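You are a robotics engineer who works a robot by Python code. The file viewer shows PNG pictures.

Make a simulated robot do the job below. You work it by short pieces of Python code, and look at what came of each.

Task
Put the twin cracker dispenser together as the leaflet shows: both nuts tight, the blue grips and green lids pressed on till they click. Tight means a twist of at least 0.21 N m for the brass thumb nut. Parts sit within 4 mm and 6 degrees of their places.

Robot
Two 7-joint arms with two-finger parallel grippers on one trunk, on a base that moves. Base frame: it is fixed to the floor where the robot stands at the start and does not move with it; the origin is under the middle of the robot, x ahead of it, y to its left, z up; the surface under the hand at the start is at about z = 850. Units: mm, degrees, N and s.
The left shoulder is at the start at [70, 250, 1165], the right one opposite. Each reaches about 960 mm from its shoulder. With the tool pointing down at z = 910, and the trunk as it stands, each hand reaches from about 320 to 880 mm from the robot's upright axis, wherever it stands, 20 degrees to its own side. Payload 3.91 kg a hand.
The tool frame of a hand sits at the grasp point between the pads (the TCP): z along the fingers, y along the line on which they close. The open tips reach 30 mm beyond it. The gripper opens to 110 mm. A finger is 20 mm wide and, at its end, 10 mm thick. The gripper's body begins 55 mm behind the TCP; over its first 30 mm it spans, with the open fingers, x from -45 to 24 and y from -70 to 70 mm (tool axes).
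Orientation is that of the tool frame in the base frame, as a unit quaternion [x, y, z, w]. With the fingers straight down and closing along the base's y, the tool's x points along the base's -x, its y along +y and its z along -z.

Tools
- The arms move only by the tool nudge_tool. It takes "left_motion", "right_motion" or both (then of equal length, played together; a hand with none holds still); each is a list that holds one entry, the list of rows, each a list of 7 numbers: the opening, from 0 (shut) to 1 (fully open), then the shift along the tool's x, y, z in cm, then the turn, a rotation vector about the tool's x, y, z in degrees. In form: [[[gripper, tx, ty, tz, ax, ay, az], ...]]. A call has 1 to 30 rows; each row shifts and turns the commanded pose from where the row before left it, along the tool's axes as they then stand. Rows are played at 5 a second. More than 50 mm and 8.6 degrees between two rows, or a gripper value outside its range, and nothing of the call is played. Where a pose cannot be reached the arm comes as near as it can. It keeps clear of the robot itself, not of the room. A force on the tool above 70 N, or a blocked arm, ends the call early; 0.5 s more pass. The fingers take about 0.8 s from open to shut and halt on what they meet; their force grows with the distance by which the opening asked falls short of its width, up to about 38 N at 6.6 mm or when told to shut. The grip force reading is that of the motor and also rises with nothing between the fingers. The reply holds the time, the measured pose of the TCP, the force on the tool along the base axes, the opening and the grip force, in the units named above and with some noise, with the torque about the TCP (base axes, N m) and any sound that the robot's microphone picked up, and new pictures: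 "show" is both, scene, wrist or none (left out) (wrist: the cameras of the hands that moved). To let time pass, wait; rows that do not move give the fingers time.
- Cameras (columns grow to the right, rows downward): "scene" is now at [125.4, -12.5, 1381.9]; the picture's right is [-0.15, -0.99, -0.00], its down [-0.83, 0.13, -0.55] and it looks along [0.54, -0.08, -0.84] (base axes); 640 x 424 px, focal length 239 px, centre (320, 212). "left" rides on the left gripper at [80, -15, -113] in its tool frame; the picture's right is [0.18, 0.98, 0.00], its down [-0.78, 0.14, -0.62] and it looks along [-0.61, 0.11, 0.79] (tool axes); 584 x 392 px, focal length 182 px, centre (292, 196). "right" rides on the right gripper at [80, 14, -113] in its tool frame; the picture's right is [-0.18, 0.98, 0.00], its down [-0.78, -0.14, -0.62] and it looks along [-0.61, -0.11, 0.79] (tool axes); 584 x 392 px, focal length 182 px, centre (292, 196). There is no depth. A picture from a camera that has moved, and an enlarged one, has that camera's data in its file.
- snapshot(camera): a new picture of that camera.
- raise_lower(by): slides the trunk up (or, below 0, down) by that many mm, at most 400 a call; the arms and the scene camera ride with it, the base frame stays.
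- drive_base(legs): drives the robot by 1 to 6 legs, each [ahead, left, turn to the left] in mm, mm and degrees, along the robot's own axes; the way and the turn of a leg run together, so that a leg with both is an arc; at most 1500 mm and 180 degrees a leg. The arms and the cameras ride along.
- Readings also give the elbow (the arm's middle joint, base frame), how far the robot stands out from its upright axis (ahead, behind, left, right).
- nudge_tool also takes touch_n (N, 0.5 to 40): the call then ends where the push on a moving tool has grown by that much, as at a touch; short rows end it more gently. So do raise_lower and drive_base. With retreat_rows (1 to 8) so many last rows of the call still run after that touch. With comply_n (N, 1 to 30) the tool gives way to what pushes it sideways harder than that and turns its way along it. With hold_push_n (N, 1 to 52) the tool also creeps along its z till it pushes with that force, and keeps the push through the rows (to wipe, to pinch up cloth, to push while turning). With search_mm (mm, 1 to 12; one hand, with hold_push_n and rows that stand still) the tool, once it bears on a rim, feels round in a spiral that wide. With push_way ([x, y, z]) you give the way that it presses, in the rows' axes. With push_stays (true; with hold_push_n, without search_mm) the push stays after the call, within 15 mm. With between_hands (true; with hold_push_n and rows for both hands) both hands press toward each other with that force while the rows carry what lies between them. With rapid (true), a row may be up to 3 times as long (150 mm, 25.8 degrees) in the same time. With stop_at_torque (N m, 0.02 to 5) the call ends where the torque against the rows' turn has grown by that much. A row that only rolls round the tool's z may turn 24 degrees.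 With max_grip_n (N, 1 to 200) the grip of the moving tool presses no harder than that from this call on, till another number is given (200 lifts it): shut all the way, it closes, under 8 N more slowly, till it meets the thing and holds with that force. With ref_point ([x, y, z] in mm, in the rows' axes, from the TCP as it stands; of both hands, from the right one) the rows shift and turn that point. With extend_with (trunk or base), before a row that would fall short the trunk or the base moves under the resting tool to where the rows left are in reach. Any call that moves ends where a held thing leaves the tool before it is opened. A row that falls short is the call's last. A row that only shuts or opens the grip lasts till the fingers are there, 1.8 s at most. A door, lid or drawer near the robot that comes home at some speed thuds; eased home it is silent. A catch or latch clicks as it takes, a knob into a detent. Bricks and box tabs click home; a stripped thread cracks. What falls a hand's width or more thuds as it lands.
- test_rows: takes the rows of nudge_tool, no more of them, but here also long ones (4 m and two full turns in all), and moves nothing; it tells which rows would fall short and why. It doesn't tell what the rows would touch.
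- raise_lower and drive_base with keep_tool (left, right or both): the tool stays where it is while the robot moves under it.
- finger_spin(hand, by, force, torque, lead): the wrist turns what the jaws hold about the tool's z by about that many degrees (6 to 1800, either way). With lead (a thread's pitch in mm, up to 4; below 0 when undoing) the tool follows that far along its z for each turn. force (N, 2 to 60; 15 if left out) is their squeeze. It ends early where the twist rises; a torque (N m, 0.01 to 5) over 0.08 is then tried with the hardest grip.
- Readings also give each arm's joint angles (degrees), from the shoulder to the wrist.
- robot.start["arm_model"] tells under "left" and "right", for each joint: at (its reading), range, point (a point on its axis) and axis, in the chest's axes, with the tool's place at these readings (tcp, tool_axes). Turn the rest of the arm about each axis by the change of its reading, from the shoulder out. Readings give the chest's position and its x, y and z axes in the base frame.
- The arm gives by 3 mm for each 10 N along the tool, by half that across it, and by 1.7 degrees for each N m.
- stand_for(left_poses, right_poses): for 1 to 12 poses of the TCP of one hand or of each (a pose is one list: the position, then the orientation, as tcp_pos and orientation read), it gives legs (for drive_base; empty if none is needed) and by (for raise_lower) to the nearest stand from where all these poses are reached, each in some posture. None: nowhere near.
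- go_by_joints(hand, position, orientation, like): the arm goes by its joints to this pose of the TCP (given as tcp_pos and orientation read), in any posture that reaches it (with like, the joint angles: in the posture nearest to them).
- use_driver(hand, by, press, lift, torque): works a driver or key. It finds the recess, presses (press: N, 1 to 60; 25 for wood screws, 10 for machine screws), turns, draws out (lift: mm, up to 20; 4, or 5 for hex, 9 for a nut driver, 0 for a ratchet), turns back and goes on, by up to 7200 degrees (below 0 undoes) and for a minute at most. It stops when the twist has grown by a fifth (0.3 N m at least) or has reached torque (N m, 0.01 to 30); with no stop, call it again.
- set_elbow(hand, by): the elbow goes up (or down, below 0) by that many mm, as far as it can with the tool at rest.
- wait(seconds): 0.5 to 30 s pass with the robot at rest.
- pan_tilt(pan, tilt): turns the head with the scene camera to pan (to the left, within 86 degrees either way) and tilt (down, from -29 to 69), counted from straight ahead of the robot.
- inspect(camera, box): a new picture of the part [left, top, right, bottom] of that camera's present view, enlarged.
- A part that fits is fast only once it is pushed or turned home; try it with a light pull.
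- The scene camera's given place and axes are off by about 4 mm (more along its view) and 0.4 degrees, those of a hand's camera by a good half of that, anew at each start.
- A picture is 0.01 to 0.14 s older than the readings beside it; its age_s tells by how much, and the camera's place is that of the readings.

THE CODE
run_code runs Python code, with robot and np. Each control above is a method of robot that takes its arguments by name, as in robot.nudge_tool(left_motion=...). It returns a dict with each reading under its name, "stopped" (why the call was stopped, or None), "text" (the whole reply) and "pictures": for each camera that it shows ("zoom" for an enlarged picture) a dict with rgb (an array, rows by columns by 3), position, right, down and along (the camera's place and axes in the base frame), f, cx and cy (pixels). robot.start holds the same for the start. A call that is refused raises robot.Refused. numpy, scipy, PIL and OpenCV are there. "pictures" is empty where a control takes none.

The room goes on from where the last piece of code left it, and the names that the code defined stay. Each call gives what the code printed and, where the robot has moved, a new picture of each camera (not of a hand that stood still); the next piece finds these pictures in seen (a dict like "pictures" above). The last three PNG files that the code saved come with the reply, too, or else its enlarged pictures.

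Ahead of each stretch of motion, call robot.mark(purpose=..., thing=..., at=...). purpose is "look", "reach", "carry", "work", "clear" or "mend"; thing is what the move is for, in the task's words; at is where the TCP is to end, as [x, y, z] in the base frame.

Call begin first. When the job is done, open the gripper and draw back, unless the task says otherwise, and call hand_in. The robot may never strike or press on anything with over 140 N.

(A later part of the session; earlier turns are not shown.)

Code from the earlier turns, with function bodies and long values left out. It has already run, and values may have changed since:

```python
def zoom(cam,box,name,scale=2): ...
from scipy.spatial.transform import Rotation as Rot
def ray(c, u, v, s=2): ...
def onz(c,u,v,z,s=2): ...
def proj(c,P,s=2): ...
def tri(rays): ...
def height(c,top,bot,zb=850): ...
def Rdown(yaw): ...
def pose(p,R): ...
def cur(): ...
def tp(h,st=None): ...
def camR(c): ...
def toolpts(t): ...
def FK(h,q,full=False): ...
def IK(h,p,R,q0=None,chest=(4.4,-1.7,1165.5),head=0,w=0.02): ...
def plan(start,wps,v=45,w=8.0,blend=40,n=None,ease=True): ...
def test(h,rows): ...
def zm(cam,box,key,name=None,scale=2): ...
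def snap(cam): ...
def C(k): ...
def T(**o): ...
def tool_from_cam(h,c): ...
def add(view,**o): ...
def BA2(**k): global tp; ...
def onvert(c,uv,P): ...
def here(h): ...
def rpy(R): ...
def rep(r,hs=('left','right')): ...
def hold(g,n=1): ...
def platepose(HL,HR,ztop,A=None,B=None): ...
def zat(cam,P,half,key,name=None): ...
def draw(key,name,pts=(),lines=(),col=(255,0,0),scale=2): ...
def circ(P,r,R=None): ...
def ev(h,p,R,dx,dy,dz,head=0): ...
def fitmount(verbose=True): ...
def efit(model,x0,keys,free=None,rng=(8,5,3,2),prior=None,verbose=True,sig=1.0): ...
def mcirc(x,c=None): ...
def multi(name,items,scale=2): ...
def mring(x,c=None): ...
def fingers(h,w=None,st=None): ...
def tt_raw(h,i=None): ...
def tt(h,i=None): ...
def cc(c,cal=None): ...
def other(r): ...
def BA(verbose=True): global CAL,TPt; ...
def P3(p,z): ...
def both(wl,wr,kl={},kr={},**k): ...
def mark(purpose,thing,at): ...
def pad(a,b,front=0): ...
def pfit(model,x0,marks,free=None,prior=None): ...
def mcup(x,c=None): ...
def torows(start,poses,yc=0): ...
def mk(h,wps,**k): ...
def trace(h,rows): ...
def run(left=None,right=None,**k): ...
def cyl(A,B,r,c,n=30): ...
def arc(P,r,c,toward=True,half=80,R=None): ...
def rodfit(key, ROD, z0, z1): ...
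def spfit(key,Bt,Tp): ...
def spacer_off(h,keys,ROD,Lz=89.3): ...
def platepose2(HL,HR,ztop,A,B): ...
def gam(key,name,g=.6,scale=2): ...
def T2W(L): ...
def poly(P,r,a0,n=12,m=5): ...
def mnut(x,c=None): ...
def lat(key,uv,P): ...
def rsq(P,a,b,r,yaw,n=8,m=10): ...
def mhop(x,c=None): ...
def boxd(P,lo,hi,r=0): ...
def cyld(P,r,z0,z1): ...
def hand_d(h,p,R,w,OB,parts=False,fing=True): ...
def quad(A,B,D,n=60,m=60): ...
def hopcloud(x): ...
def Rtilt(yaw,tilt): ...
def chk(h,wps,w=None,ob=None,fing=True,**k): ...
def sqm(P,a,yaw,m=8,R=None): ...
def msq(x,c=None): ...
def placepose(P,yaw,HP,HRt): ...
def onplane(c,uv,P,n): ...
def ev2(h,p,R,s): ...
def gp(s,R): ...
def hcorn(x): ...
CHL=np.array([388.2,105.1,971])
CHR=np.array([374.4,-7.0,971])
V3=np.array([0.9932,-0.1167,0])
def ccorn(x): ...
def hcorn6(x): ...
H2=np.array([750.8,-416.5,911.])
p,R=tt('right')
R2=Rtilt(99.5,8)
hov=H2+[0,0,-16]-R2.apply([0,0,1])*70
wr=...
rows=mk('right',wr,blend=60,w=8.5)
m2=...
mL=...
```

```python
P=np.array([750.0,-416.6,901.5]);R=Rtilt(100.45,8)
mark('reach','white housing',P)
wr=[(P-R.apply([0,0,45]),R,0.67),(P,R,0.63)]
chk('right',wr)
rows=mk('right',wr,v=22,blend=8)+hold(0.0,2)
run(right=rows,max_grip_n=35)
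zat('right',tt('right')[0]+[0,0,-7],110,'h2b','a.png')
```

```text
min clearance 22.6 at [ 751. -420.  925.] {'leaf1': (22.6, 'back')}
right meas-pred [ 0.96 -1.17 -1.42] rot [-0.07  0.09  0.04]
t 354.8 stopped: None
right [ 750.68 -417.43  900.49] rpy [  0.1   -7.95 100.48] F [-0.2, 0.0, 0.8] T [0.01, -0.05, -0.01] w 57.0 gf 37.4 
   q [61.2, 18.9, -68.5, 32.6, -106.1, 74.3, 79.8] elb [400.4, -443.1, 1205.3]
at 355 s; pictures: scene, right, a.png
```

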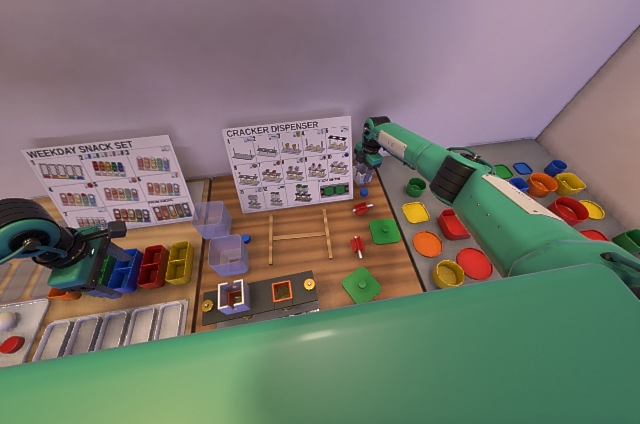

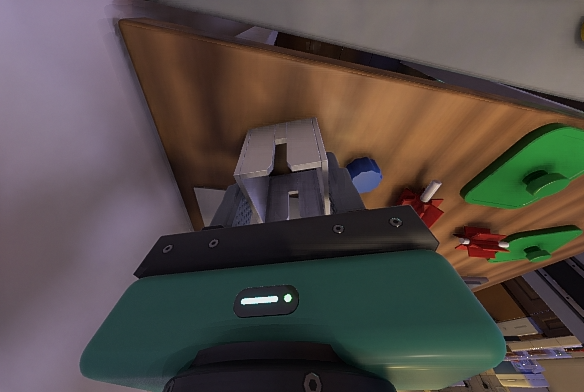

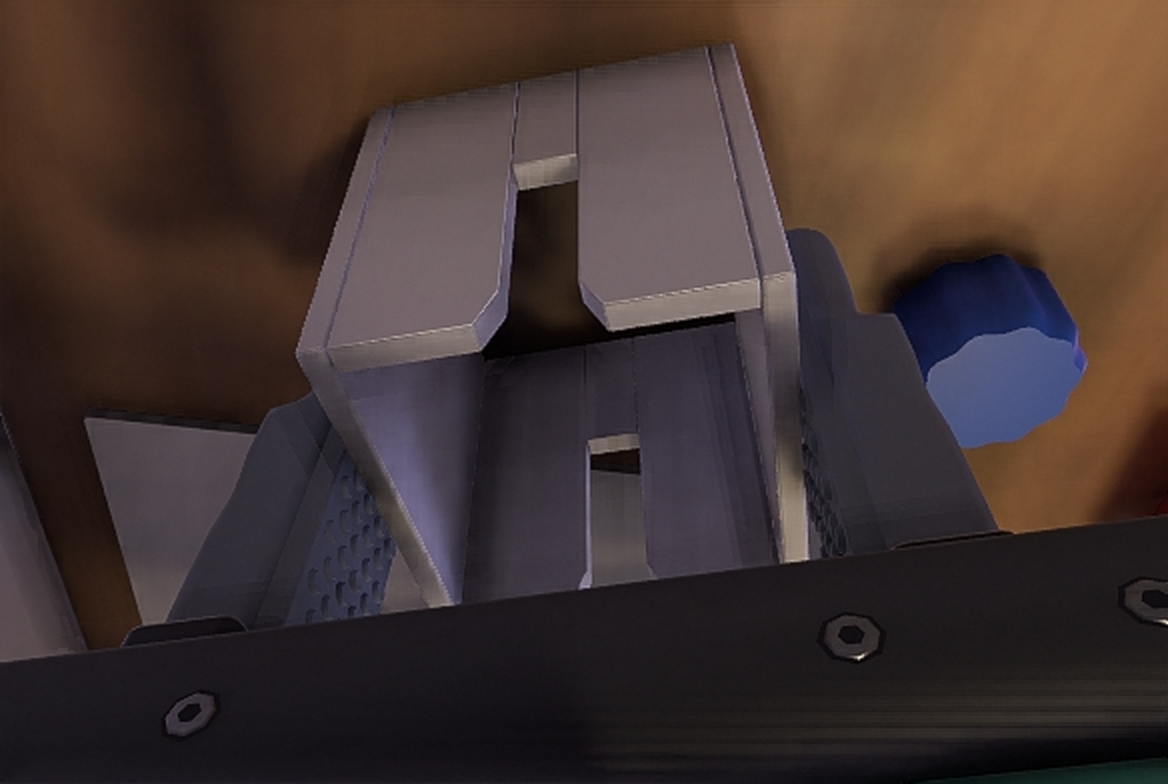

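```python
mkb=[('h2b',0,(296,352)),('h2b',1,(795,272)),('h2b',4,(372,112)),('h2b',5,(733,43)),('h2b',9,(735,322))]
x=pfit(hcorn,[750,-416,911.6,100.45,28.8,62,25.2],mkb,free=[0,1,2,3])
p,R=tt('right'); HP=R.inv().apply(x[:3]-[0,0,x[5]]-p); HRt=R.inv()*Rot.from_euler('z',x[3],degrees=True); print(HP)
ph,Rh=placepose(CHR-V3*15+[0,0,24],173.3,HP,HRt); print(ph,rpy(Rh))
wr=[(p+[-3,-10,75],R,0),(np.array([600,-380,1040.]),Rtilt(115,8),0),(ph+[25,-60,14],Rh,0),(ph,Rh,0)]
chk('right',wr,w=58,blend=[40,80,40,40])
rows=mk('right',wr,blend=[40,80,40,40],v=42); test('right',rows); print(trace('right',rows).round(0))
mark('carry','white housing',ph)
run(right=rows)
zat('right',CHR,90,'h2c','a.png')
zat('scene',CHR+[0,0,20],54,'s76','b.png')
```

```text
[ 750.48 -416.57  911.35  100.49   28.8    62.     25.2 ] res [ 0.4  1.4  0.3  1.3  1.6 -2.7 -2.7 -0.7  0.3 -0.4]
[ 6.2  -0.05 50.77]
[ 360.39   -5.31 1046.14] [  0.1   -7.95 173.29]
min clearance 21.5 at [ 745. -424.  959.] {'leaf1': (21.5, 'back')}
right 18 rows: every row is in reach
[[ 750. -420.  921.]
 [ 744. -424.  962.]
 [ 716. -417.  989.]
 [ 679. -405. 1005.]
 [ 643. -392. 1021.]
 [ 609. -371. 1032.]
 [ 581. -347. 1040.]
 [ 556. -316. 1044.]
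 [ 533. -281. 1046.]
 [ 509. -247. 1048.]
 [ 486. -213. 1051.]
 [ 463. -179. 1053.]
 [ 440. -145. 1055.]
 [ 416. -111. 1057.]
 [ 396.  -81. 1058.]
 [ 378.  -46. 1055.]
 [ 366.  -18. 1049.]
 [ 360.   -5. 1046.]]
right meas-pred [0.28 1.4  0.34] rot [ 0.07 -0.21 -0.12]
t 359.0 stopped: None
right [ 360.64   -4.03 1046.45] rpy [  0.    -7.75 173.18] F [-0.4, -0.5, -0.3] T [-0.01, 0.0, -0.02] w 57.0 gf 38.0 
   q [59.3, 8.8, -89.7, 118.6, -111.7, 98.1, 105.5] elb [415.4, -372.4, 1181.3]
at 359 s; pictures: scene, right, a.png, b.png
```

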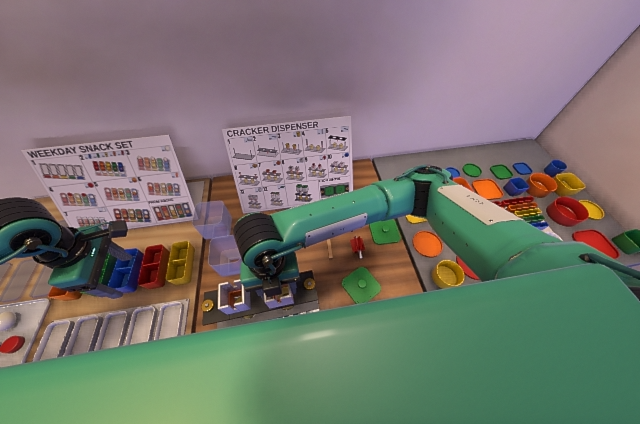

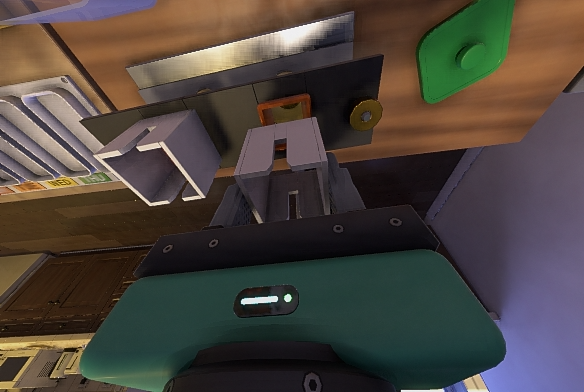

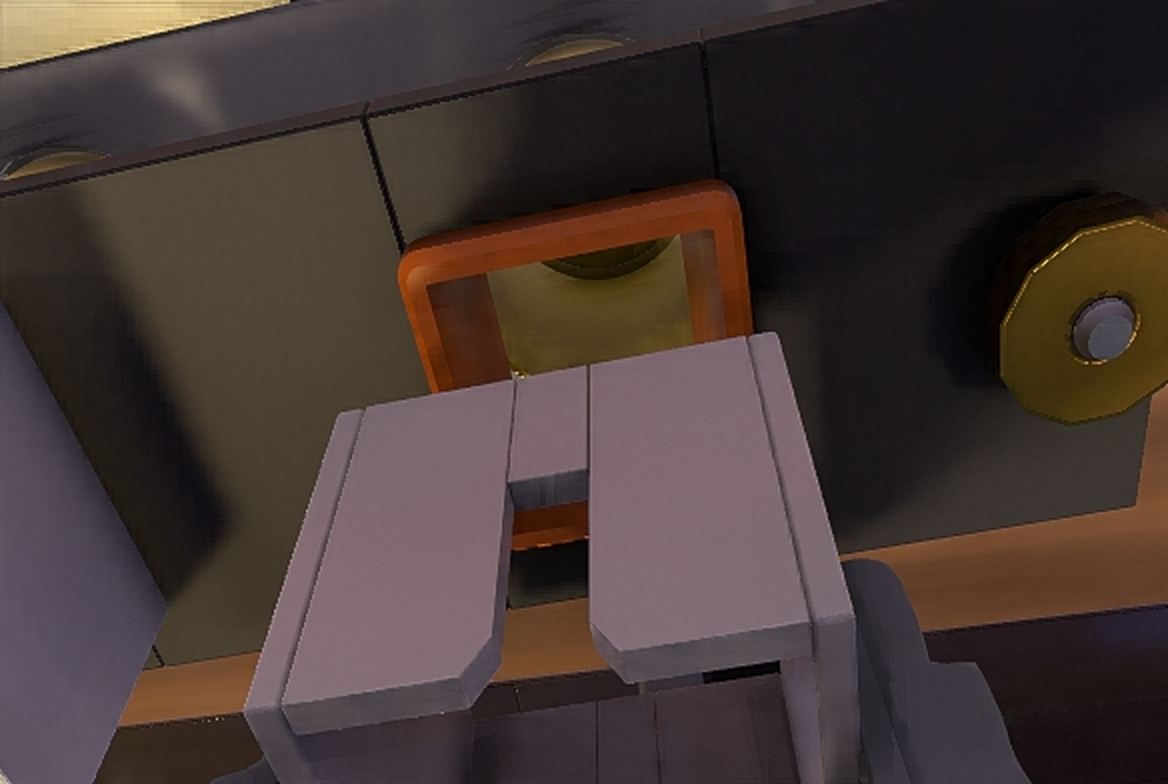

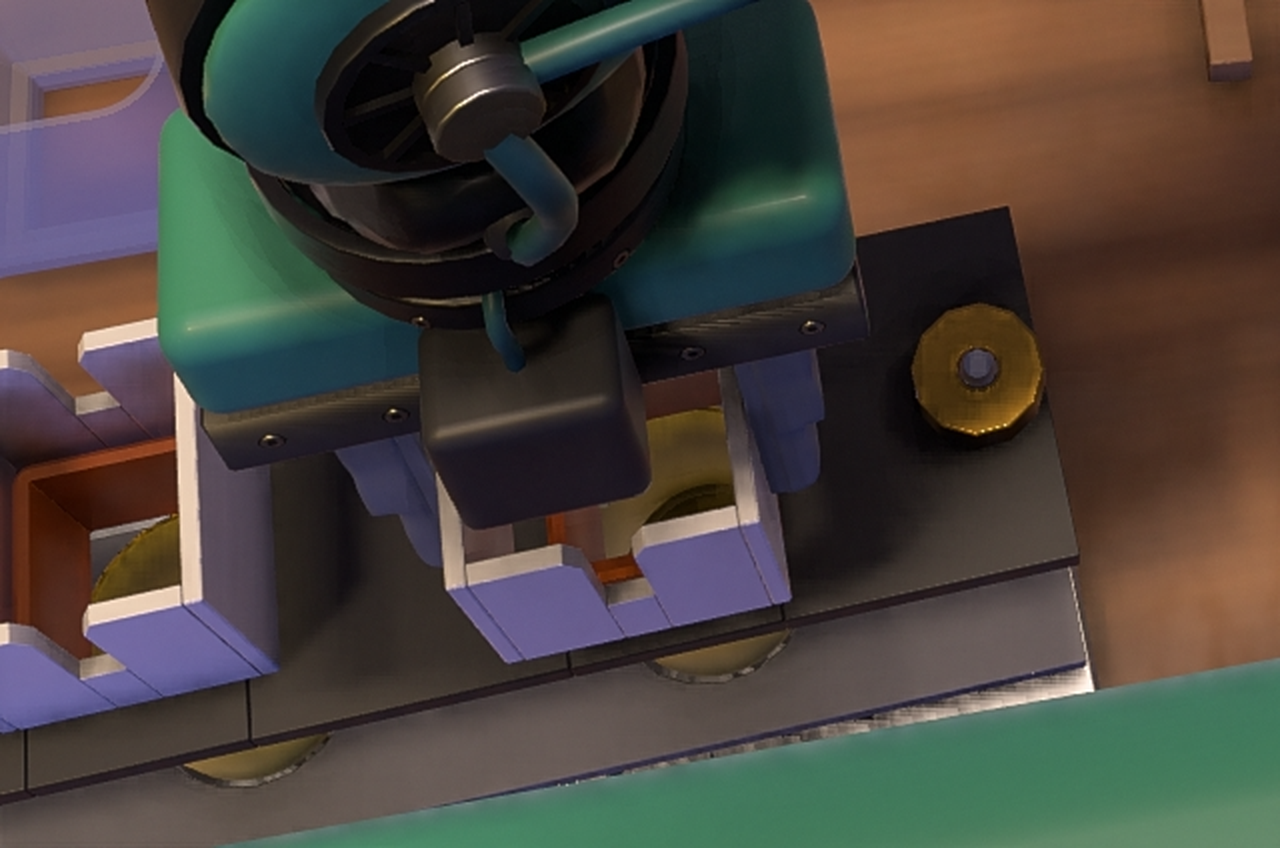

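```python
p,R=tt('right')
mh=[('h2c',0,(244,711)),('h2c',1,(853,612)),('h2c',4,(338,413)),('h2c',5,(777,332)),('h2c',9,(779,673))]
ms=[('s76',3,(444,589)),('s76',2,(760,520)),('s76',7,(506,663)),('s76',6,(791,600))]
xh=pfit(hcorn6,[*(p+[0,0,11]),173.2,28.8,62,25.2,0,0],mh,free=[0,1,2,3,8])
xh2=pfit(hcorn6,xh,mh+ms,free=[0,1,2,3,7,8])
xc=pfit(ccorn,[*CHR,173.3],[('h2c',0,(425,285)),('h2c',1,(714,229))],free=[0,1,3])
xc2=pfit(ccorn,[*CHR,173.3],[('h2c',0,(425,285)),('h2c',1,(714,229))],free=[0,1,2,3])
xs=pfit(hcorn6,xh,ms,free=[0,1,3])
print('hand',xc[:2]-xh[:2],'scene',CHR[:2]-xs[:2])
```

```text
[ 359.8    -3.92 1057.35  173.11   28.8    62.     25.2     0.      0.1 ] res [-0.5 -1.   0.3  1.3  1.  -0.3 -2.  -0.3  1.6  0.2]
[ 360.07   -3.69 1057.67  172.65   28.8    62.     25.2    -0.12    0.01] res [-3.6 -2.5  0.3  2.7 -1.5 -1.6 -3.   1.3 -1.9  2.2  5.9 -2.2  3.   2.4  3.6 -1.8  3.   1.8]
[373.05  -8.35 971.   172.96] res [ 0.7 -0.2 -0.6  0.1]
[373.3   -8.44 971.79 172.97] res [-0. -0. -0.  0.]
[ 360.43   -2.54 1057.35  173.34   28.8    62.     25.2     0.      0.1 ] res [ 1.9  0.1 -1.7  0.7  0.5 -0.3 -0.8 -0.4]
hand [13.25 -4.43] scene [13.97 -4.46]
at 359 s; pictures: none, as the robot has not moved
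```

```python
p,R=tt('right')
d=np.array([13.5,-4.4,0])
p1=p+d+[0,0,-17]; p2=p+d+[0,0,-31.5]
mark('carry','white housing',p2)
rows=mk('right',[(p1,R,0),(p2,R,0)],v=5,blend=4)
run(right=rows,touch_n=4)
zat('right',CHR+[0,0,20],100,'h2e','a.png')
zat('scene',CHR+[0,0,20],54,'s77','b.png')
print(p2)
```

```text
right meas-pred [1.84 1.66 2.26] rot [ 0.03 -0.03  0.04]
t 361.6 stopped: stopped in row 9 (right hand): the force on the tool changed by as much as was asked; the commanded pose now lies on the row's line, as far along as the tool got
right [ 375.98   -6.77 1017.21] rpy [ -0.03  -7.72 173.23] F [-0.1, -0.4, -0.4] T [-0.01, 0.0, 0.04] w 57.0 gf 38.1 
   q [58.0, 10.0, -91.4, 114.9, -114.1, 95.2, 101.5] elb [404.4, -377.3, 1175.6]
[ 374.14   -8.43 1014.95]
at 362 s; pictures: scene, right, a.png, b.png
```

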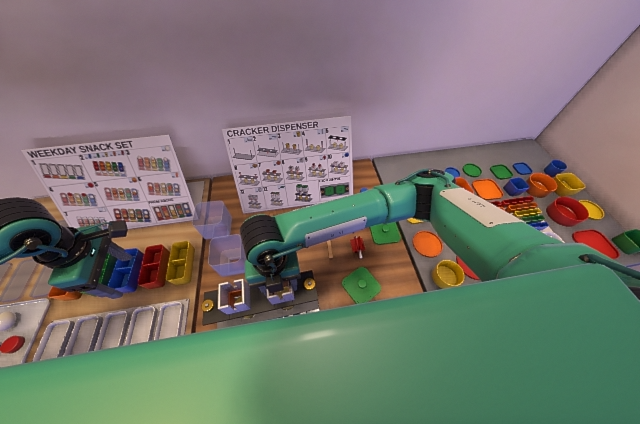

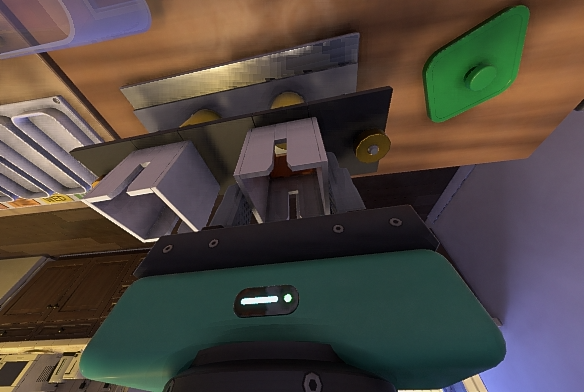

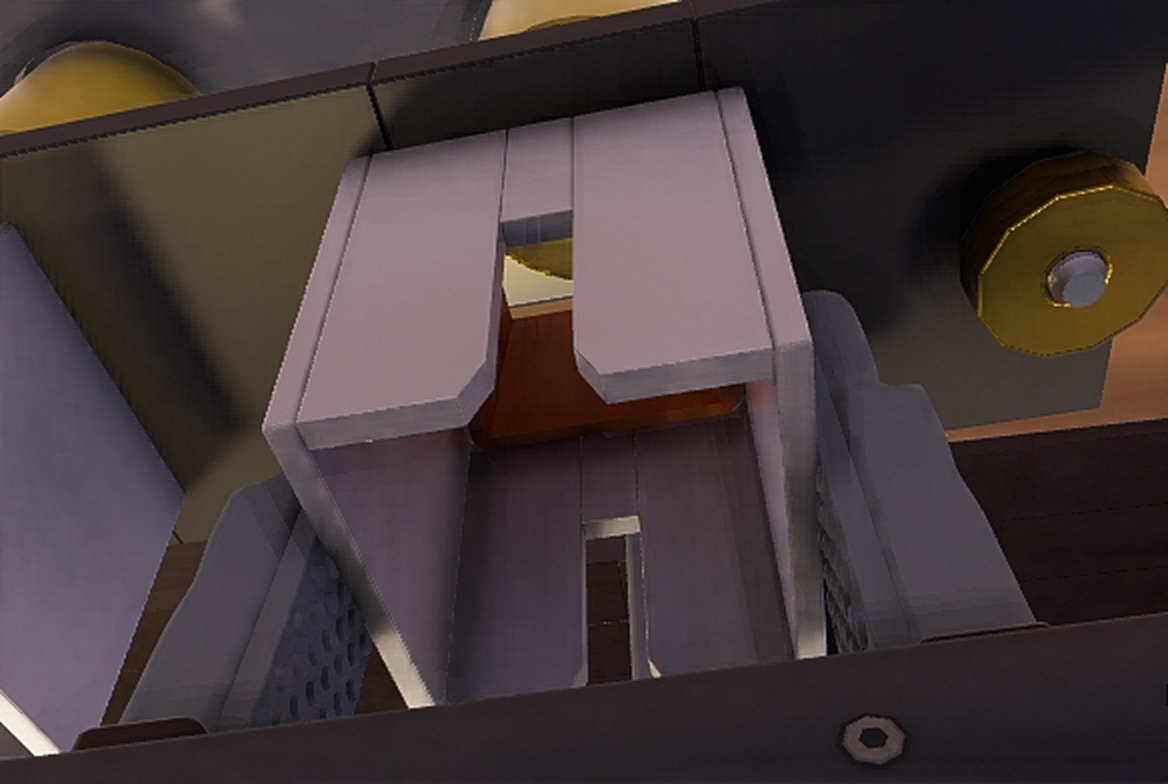

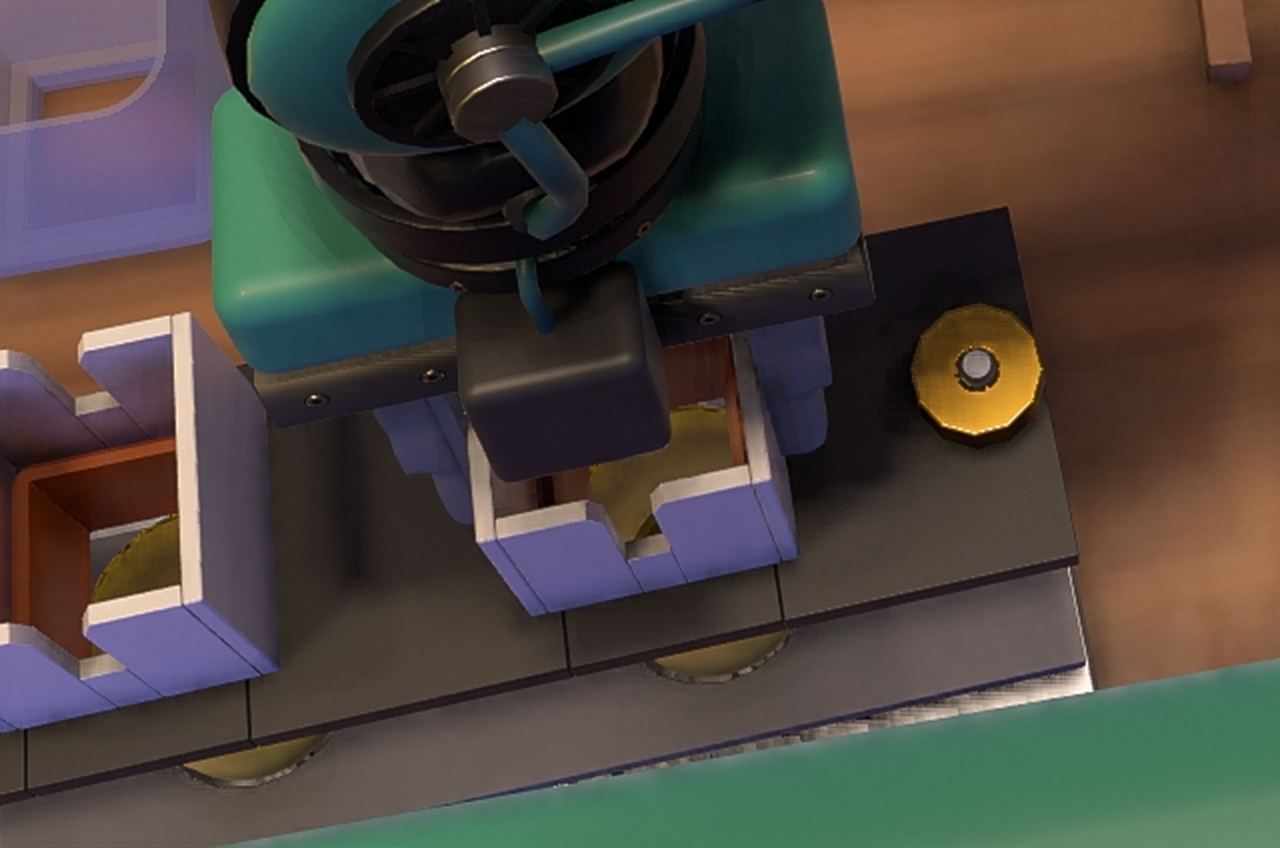

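```python
def wcorn(x):
    # cx,cy,cz,yaw,roll,R,halfL,Llong,Lshort,pitch
    Rz=Rot.from_euler('z',x[3],degrees=True)*Rot.from_euler('y',x[9],degrees=True); c=[]
    for s in (-1,1):
        for k in range(6):
            a=np.radians(60*k+x[4]); c.append((s*x[6],x[5]*np.cos(a),x[5]*np.sin(a)))
    c+=[(-x[7],0,0),(x[8],0,0)]
    return [np.array(x[:3])[None]+Rz.apply([q]) for q in c]
m1=[('w1a',12,(622,53)),('w1a',3,(421,313)),('w1a',1,(781,322)),('w1a',0,(809,231)),('w1a',2,(575,365)),('w1a',4,(460,234)),('w1a',7,(745,659)),('w1a',6,(772,561)),
    ('s71b',0,(608,342)),('s71b',1,(650,311)),('s71b',2,(727,301)),('s71b',3,(755,322)),('s71b',5,(638,364)),('s71b',6,(575,202)),('s71b',7,(617,169)),('s71b',8,(690,159)),('s71b',9,(718,183)),('s71b',12,(704,415)),('s71b',13,(639,167))]
W1=pfit(wcorn,[474,-279,868,-10,0,21.5,22,49,31,0],m1,free=[0,1,2,3,4,5,6,7,8])
m2=[('w2a',12,(749,134)),('w2a',3,(478,328)),('w2a',1,(828,419)),('w2a',0,(844,317)),('w2a',2,(634,428)),('w2a',4,(512,239)),('w2a',7,(674,694)),
    ('s75',13,(524,751)),('s75',12,(751,681)),('s75',2,(670,645)),('s75',8,(541,684)),('s75',9,(521,692)),('s75',6,(571,797)),('s75',0,(706,755))]
W2=pfit(wcorn,[609,-349,868,90.7,0,*W1[5:]],m2,free=[0,1,2,3,4,7,8])
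def wl(x,c=None):
    P=np.vstack(wcorn(x)); return [P[[k,k+6]] for k in range(6)]+[P[[12,13]]]
multi('a.png',[('w1a',wl(W1)),('s71b',wl(W1)),('w2a',wl(W2)),('s75',wl(W2)),('s73b',wl(W2))])
```

```text
[ 472.83 -275.99  868.1   -10.41    0.04   21.16   22.32   47.81   30.55    0.  ] res [ 0.9  1.2 -0.5  2.5  1.7  0.3 -1.3 -0.5 -0.6  1.6  3.2 -2.3 -0.  -0.5 -2.7 -2.1 -0.2  1.7  2.9 -0.3  1.3 -0.8  0.7  1.1 -0.7  1.4 -1.3 -0.2 -0.3
 -1.8 -0.1 -1.7 -0.7 -0.6 -0.3  3.1  0.2 -0. ]
[ 603.92 -346.59  869.07   90.98   -0.12   21.16   22.32   47.85   30.23    0.  ] res [ 0.1  0.3  2.2  2.5 -2.7  1.8 -2.2 -0.   0.6 -0.1  0.8 -2.7 -0.9  0.2  0.2  0.7  0.9  0.2  2.5 -1.3 -0.7 -0.  -1.4 -0.2  5.3  1.4  2.3  2. ]
at 362 s; pictures: a.png
```

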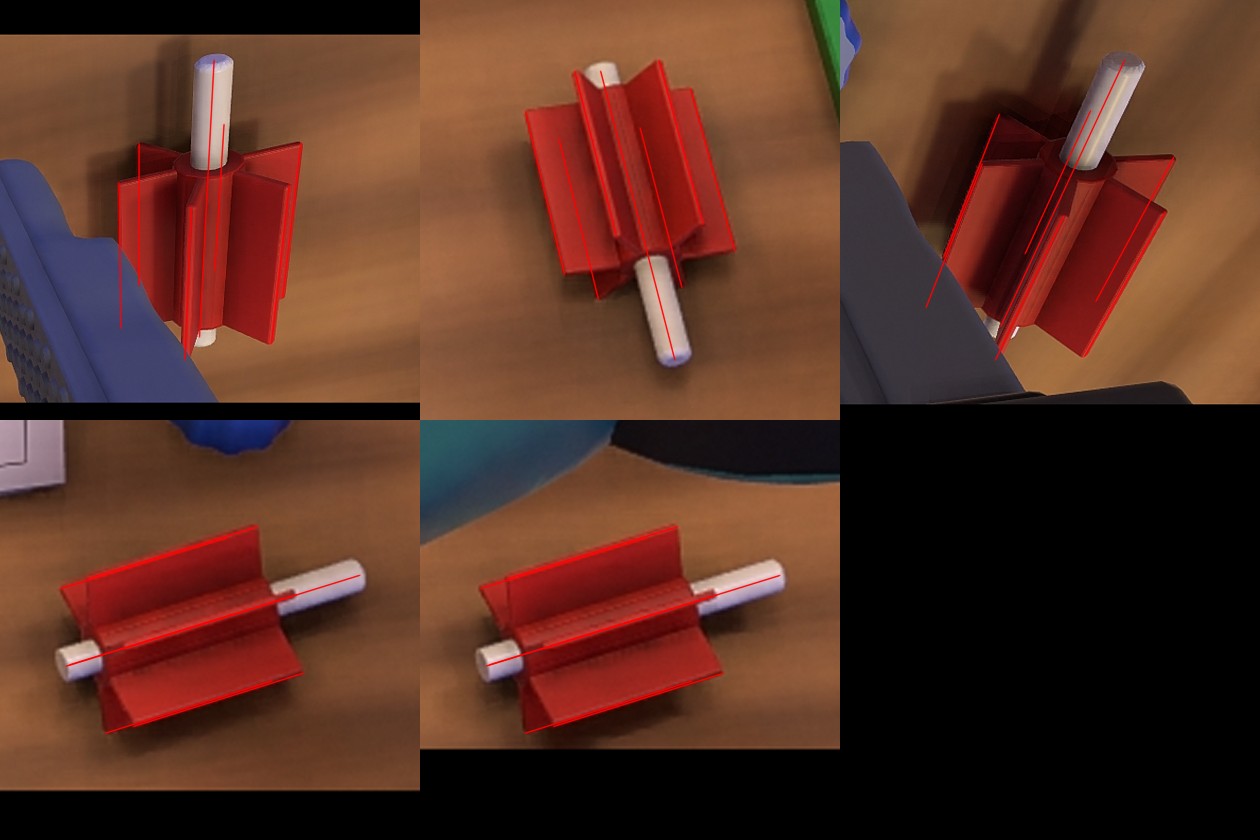

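```python
def wdir(x): return np.array([np.cos(np.radians(x[3])),np.sin(np.radians(x[3])),0])
p,R=tt('right')
G1=W1[:3]-44.5*wdir(W1)+[0,0,22]; R1=Rdown(W1[3]+180)
wr=[(p+[2,0,60],R,0.69),(np.array([405,-170,1065.]),Rdown(171),0.45),(G1+[0,0,110],R1,0.3),(G1+[0,0,42],R1,0.3)]
rows=hold(0.69,1)+mk('right',wr,v=42,blend=[14,70,50,20])
for r_ in rows[:3]: r_[0]=0.69
print(np.c_[trace('right',rows).round(0),[round(r_[0],2) for r_ in rows]]); test('right',rows)
mark('reach','red paddle wheel',G1+[0,0,42])
run(right=rows)
zat('right',W1[:3],70,'w1b','a.png')
zat('scene',(CHR+CHL)/2+[0,0,30],54,'s78','b.png')
```

```text
[[ 376.     -7.   1017.      0.69]
 [ 376.     -7.   1030.      0.69]
 [ 377.     -7.   1056.      0.69]
 [ 380.    -18.   1076.      0.67]
 [ 387.    -59.   1073.      0.61]
 [ 393.    -99.   1070.      0.55]
 [ 400.   -139.   1065.      0.49]
 [ 408.   -178.   1054.      0.43]
 [ 416.   -214.   1036.      0.38]
 [ 424.   -246.   1012.      0.33]
 [ 429.   -267.    977.      0.3 ]
 [ 429.   -268.    946.      0.3 ]
 [ 429.   -268.    932.      0.3 ]]
right 13 rows: every row is in reach
right meas-pred [-1.2  -1.33 -1.37] rot [-0.11  0.01  0.03]
t 365.2 stopped: None
right [ 427.96 -269.17  930.85] rpy [  0.11   0.01 169.62] F [-0.4, -0.2, -0.4] T [-0.04, -0.03, 0.02] w 32.7 gf 0.1 
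   q [55.6, 47.1, -94.2, 118.0, -125.5, 76.3, 77.1] elb [267.3, -589.7, 1222.5]
at 365 s; pictures: scene, right, a.png, b.png
```

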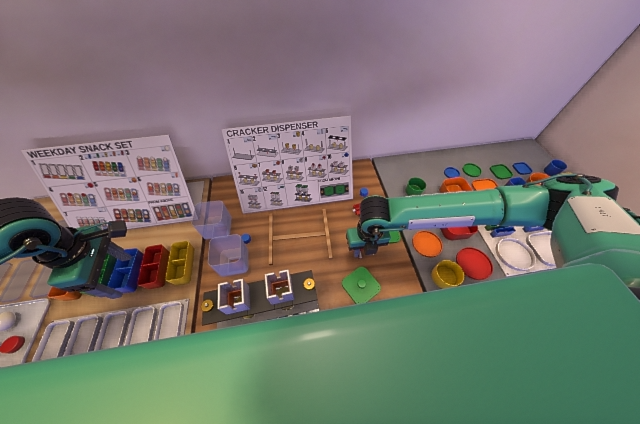

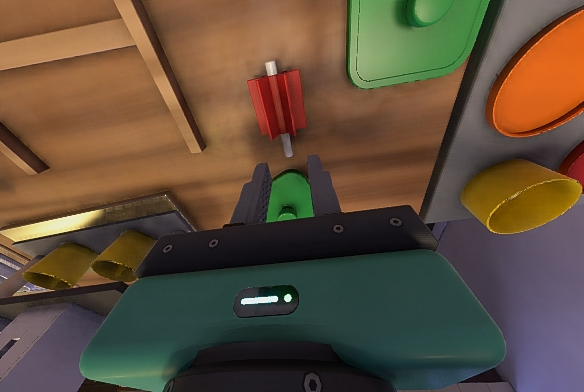

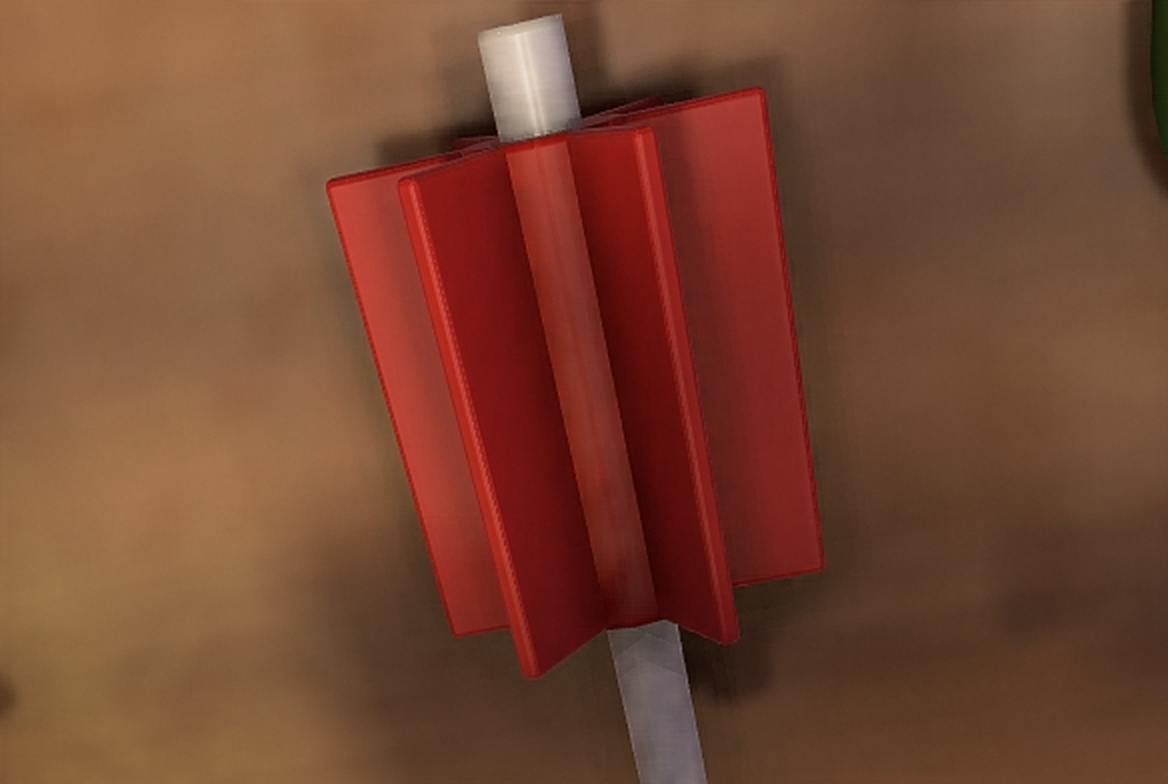

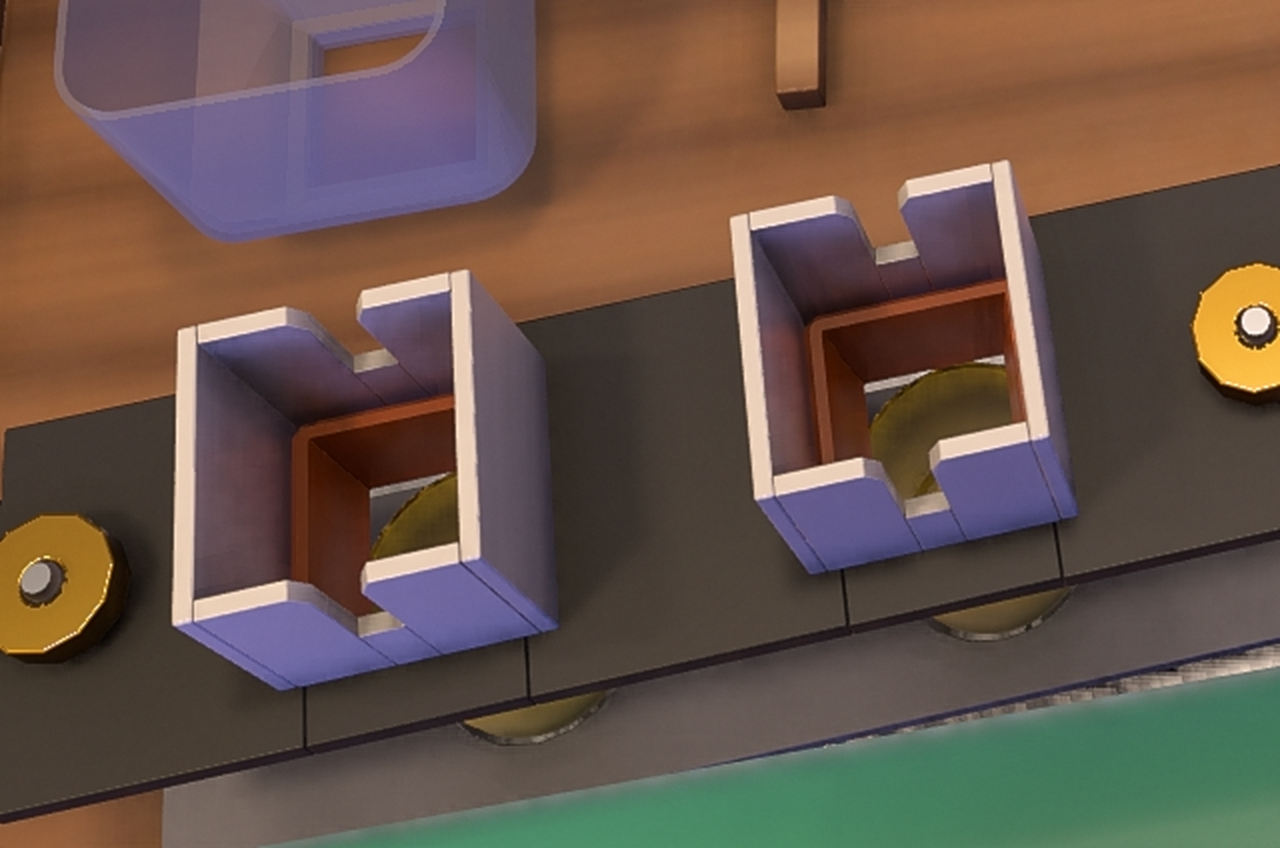

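```python
mb=[('w1b',6,(329,182)),('w1b',7,(408,182)),('w1b',8,(644,130)),('w1b',9,(763,90)),('w1b',0,(455,635)),('w1b',1,(531,675)),('w1b',2,(731,641)),('w1b',3,(823,568))]
W1b=pfit(wcorn,W1,mb,free=[0,1,2,3,4,5])
W1c=pfit(wcorn,W1,mb,free=[0,1,3,4,5,6])
HLs=pfit(hcorn,[388,104,1027,-6.7,28.8,62,25.2],[('s78',1,(173,625)),('s78',0,(479,556)),('s78',5,(281,690)),('s78',4,(557,628)),('s78',2,(178,330)),('s78',3,(469,269))],free=[0,1,3,5])
HRs=pfit(hcorn,[375,-7,1027,-6.7,28.8,62,25.2],[('s78',1,(756,499)),('s78',0,(1049,434)),('s78',5,(811,574)),('s78',4,(1077,516)),('s78',2,(730,217)),('s78',3,(1009,160))],free=[0,1,3,5])
zat('right',[497,-392,865],110,'l2a','a.png')
```

```text
[ 472.73 -276.99  867.94  -10.52    0.     21.25   22.32   47.81   30.55    0.  ] res [ 1.2  1.1 -1.9 -0.9  1.8 -0.3 -0.8  0.2  0.4 -1.4 -0.2  1.5  0.2  0.3 -0.7 -0.5]
[ 472.76 -277.01  868.1   -10.52    0.     21.23   22.3    47.81   30.55    0.  ] res [ 1.2  1.1 -1.9 -0.9  1.8 -0.3 -0.8  0.2  0.4 -1.4 -0.2  1.5  0.2  0.3 -0.7 -0.5]
[ 389.19  104.16 1027.     -6.49   28.8    62.21   25.2 ] res [-0.4 -0.2  0.1  1.3 -0.7 -0.4  2.  -0.8  0.2 -0.3 -1.   0.2]
[ 376.08   -5.85 1027.     -6.68   28.8    62.92   25.2 ] res [-0.7 -0.  -0.7  1.4  0.4  0.   1.6 -0.9  0.5 -0.3 -0.9 -0.4]
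at 365 s; pictures: a.png
```

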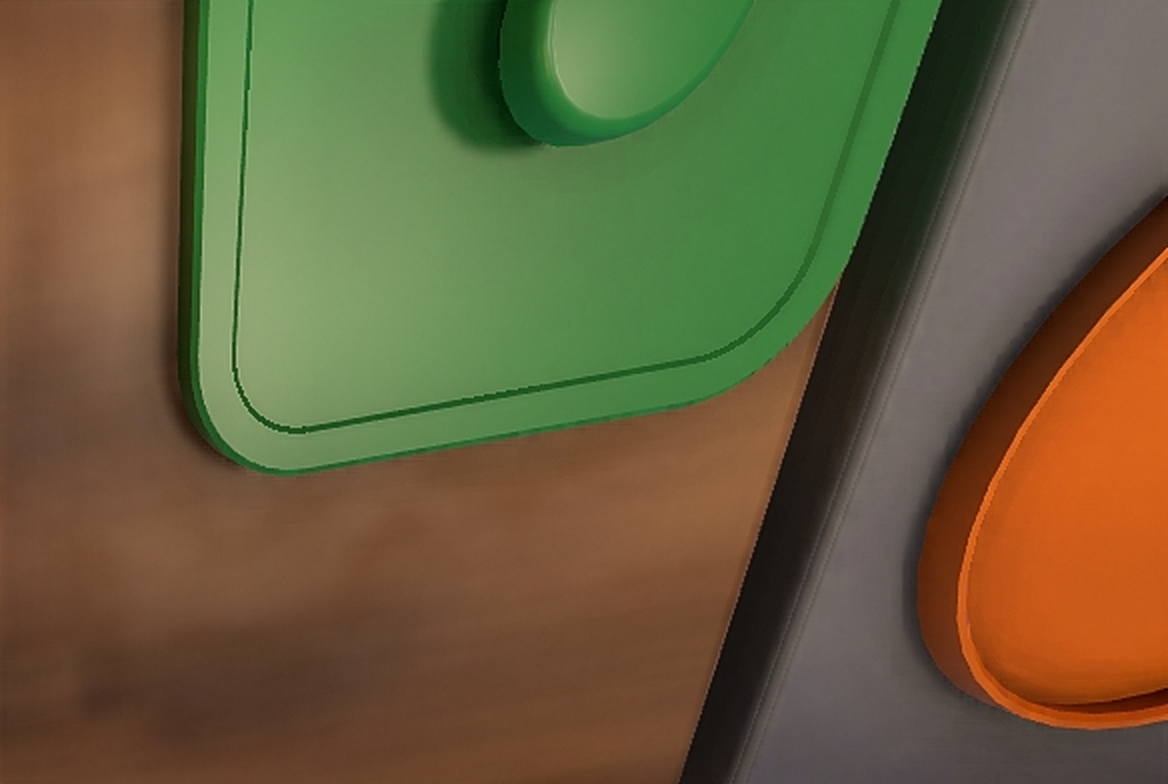

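```python
G1=W1b[:3]-44.0*wdir(W1b)+[0,0,20]; R1=Rdown(W1b[3]+180)
mark('reach','red paddle wheel',G1)
rows=mk('right',[(G1,R1,0.2)],v=18)+hold(0.0,2)
run(right=rows,max_grip_n=35)
zat('right',W1b[:3]-10*wdir(W1b),100,'w1c','a.png')
```

```text
right meas-pred [ 0.97  1.13 -0.11] rot [0.29 0.08 0.11]
t 366.9 stopped: None
right [ 430.09 -268.22  887.87] rpy [ -0.27  -0.14 169.59] F [0.2, 0.2, -0.7] T [-0.04, 0.03, 0.01] w 6.1 gf 38.3 
   q [52.1, 45.2, -95.1, 112.7, -128.3, 72.3, 75.6] elb [268.8, -576.0, 1198.0]
at 367 s; pictures: scene, right, a.png
```

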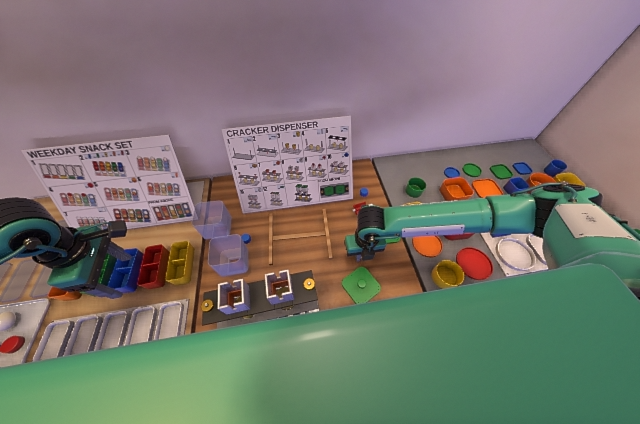

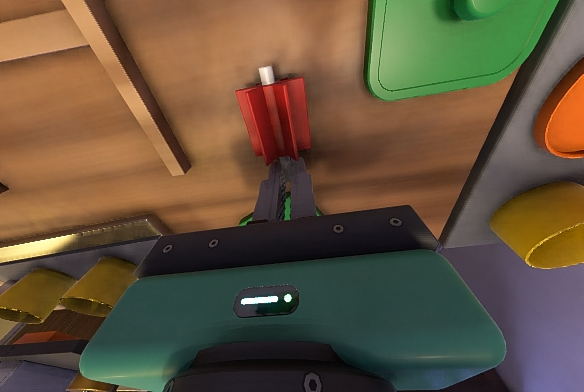

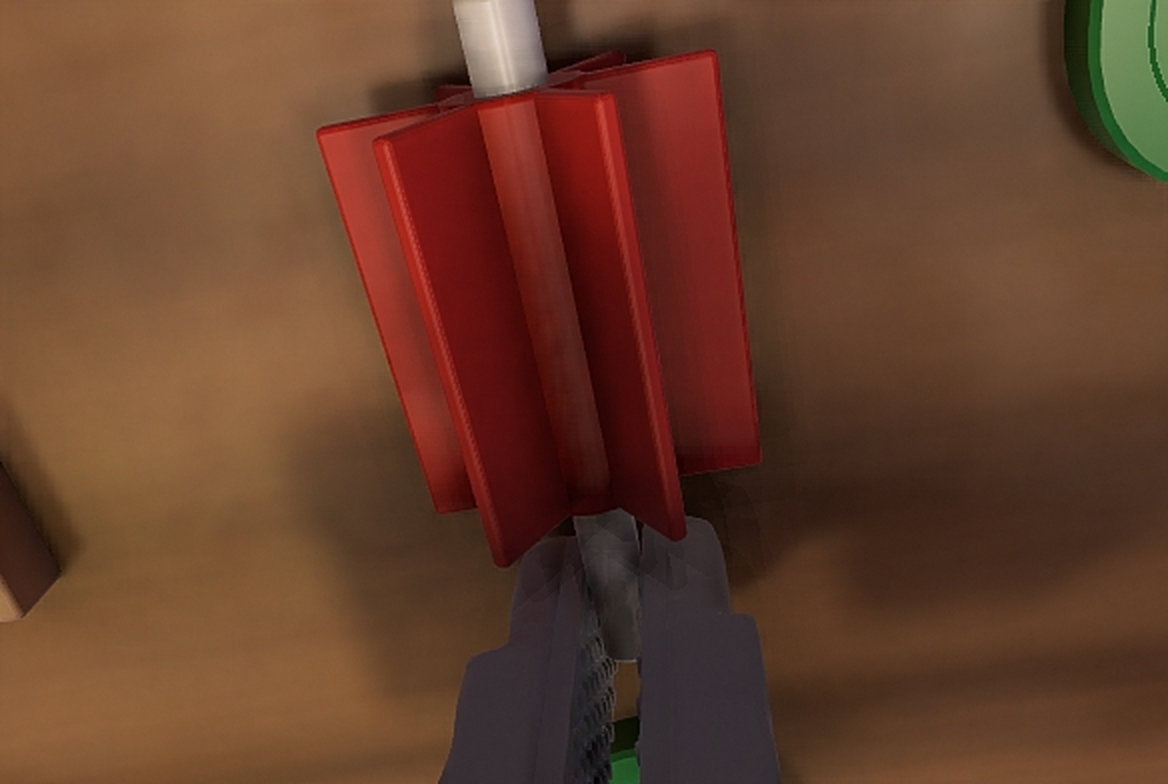

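```python
mb=[('w1c',6,(319,132)),('w1c',7,(382,141)),('w1c',8,(607,94)),('w1c',9,(716,52)),('w1c',0,(438,512)),('w1c',1,(503,565)),('w1c',2,(679,538)),('w1c',3,(760,461))]
x=pfit(wcorn,W1b,mb,free=[0,1,2,3,4,9])
p,R=tt('right'); HP=R.inv().apply(x[:3]-p); HRt=R.inv()*Rot.from_euler('z',x[3],degrees=True); print(HP); W1h=x
HL=np.array([388.9,103.8,1027.]);HR=np.array([375.7,-6.3,1027.])
ph,Rh=placepose(HL+[0,0,27],-6.5,HP,HRt); print(ph,rpy(Rh))
wr=[(p+[-4,10,205],R,0),(ph+[0,-50,12],Rh,0),(ph,Rh,0)]
rows=mk('right',wr,blend=[90,40,40],v=40); test('right',rows); print(trace('right',rows).round(0))
mark('carry','red paddle wheel',ph)
run(right=rows)
zat('right',HL,120,'w1d','a.png')
zat('scene',HL+[0,0,10],54,'s79','b.png')
```

```text
[ 473.04 -276.35  868.72  -11.      0.4    21.25   22.32   47.81   30.55    0.16] res [ 1.1 -0.8 -0.7 -1.2  0.5  0.9 -1.8  0.2  1.2 -0.3 -0.9  1.2  1.8  0.7 -0.9 -0.5]
[43.75  0.32 19.05]
[ 345.45  108.53 1073.16] [ -0.27  -0.14 174.1 ]
right 16 rows: every row is in reach
[[ 430. -267.  907.]
 [ 429. -265.  944.]
 [ 428. -264.  982.]
 [ 427. -261. 1020.]
 [ 424. -249. 1055.]
 [ 417. -223. 1080.]
 [ 408. -188. 1090.]
 [ 399. -151. 1090.]
 [ 390. -115. 1089.]
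 [ 380.  -78. 1088.]
 [ 371.  -42. 1088.]
 [ 362.   -5. 1087.]
 [ 353.   31. 1086.]
 [ 346.   68. 1082.]
 [ 345.   96. 1076.]
 [ 345.  109. 1073.]]
right meas-pred [ 1.11  0.39 -2.44] rot [ 0.11 -0.06 -0.33]
t 370.6 stopped: None
right [ 346.46  108.88 1070.92] rpy [ -0.38  -0.09 173.76] F [0.5, -0.2, -0.2] T [-0.02, 0.02, 0.01] w 6.1 gf 38.1 
   q [66.2, -9.8, -95.0, 109.5, -112.7, 96.7, 115.7] elb [448.0, -243.8, 1224.2]
at 371 s; pictures: scene, right, a.png, b.png
```

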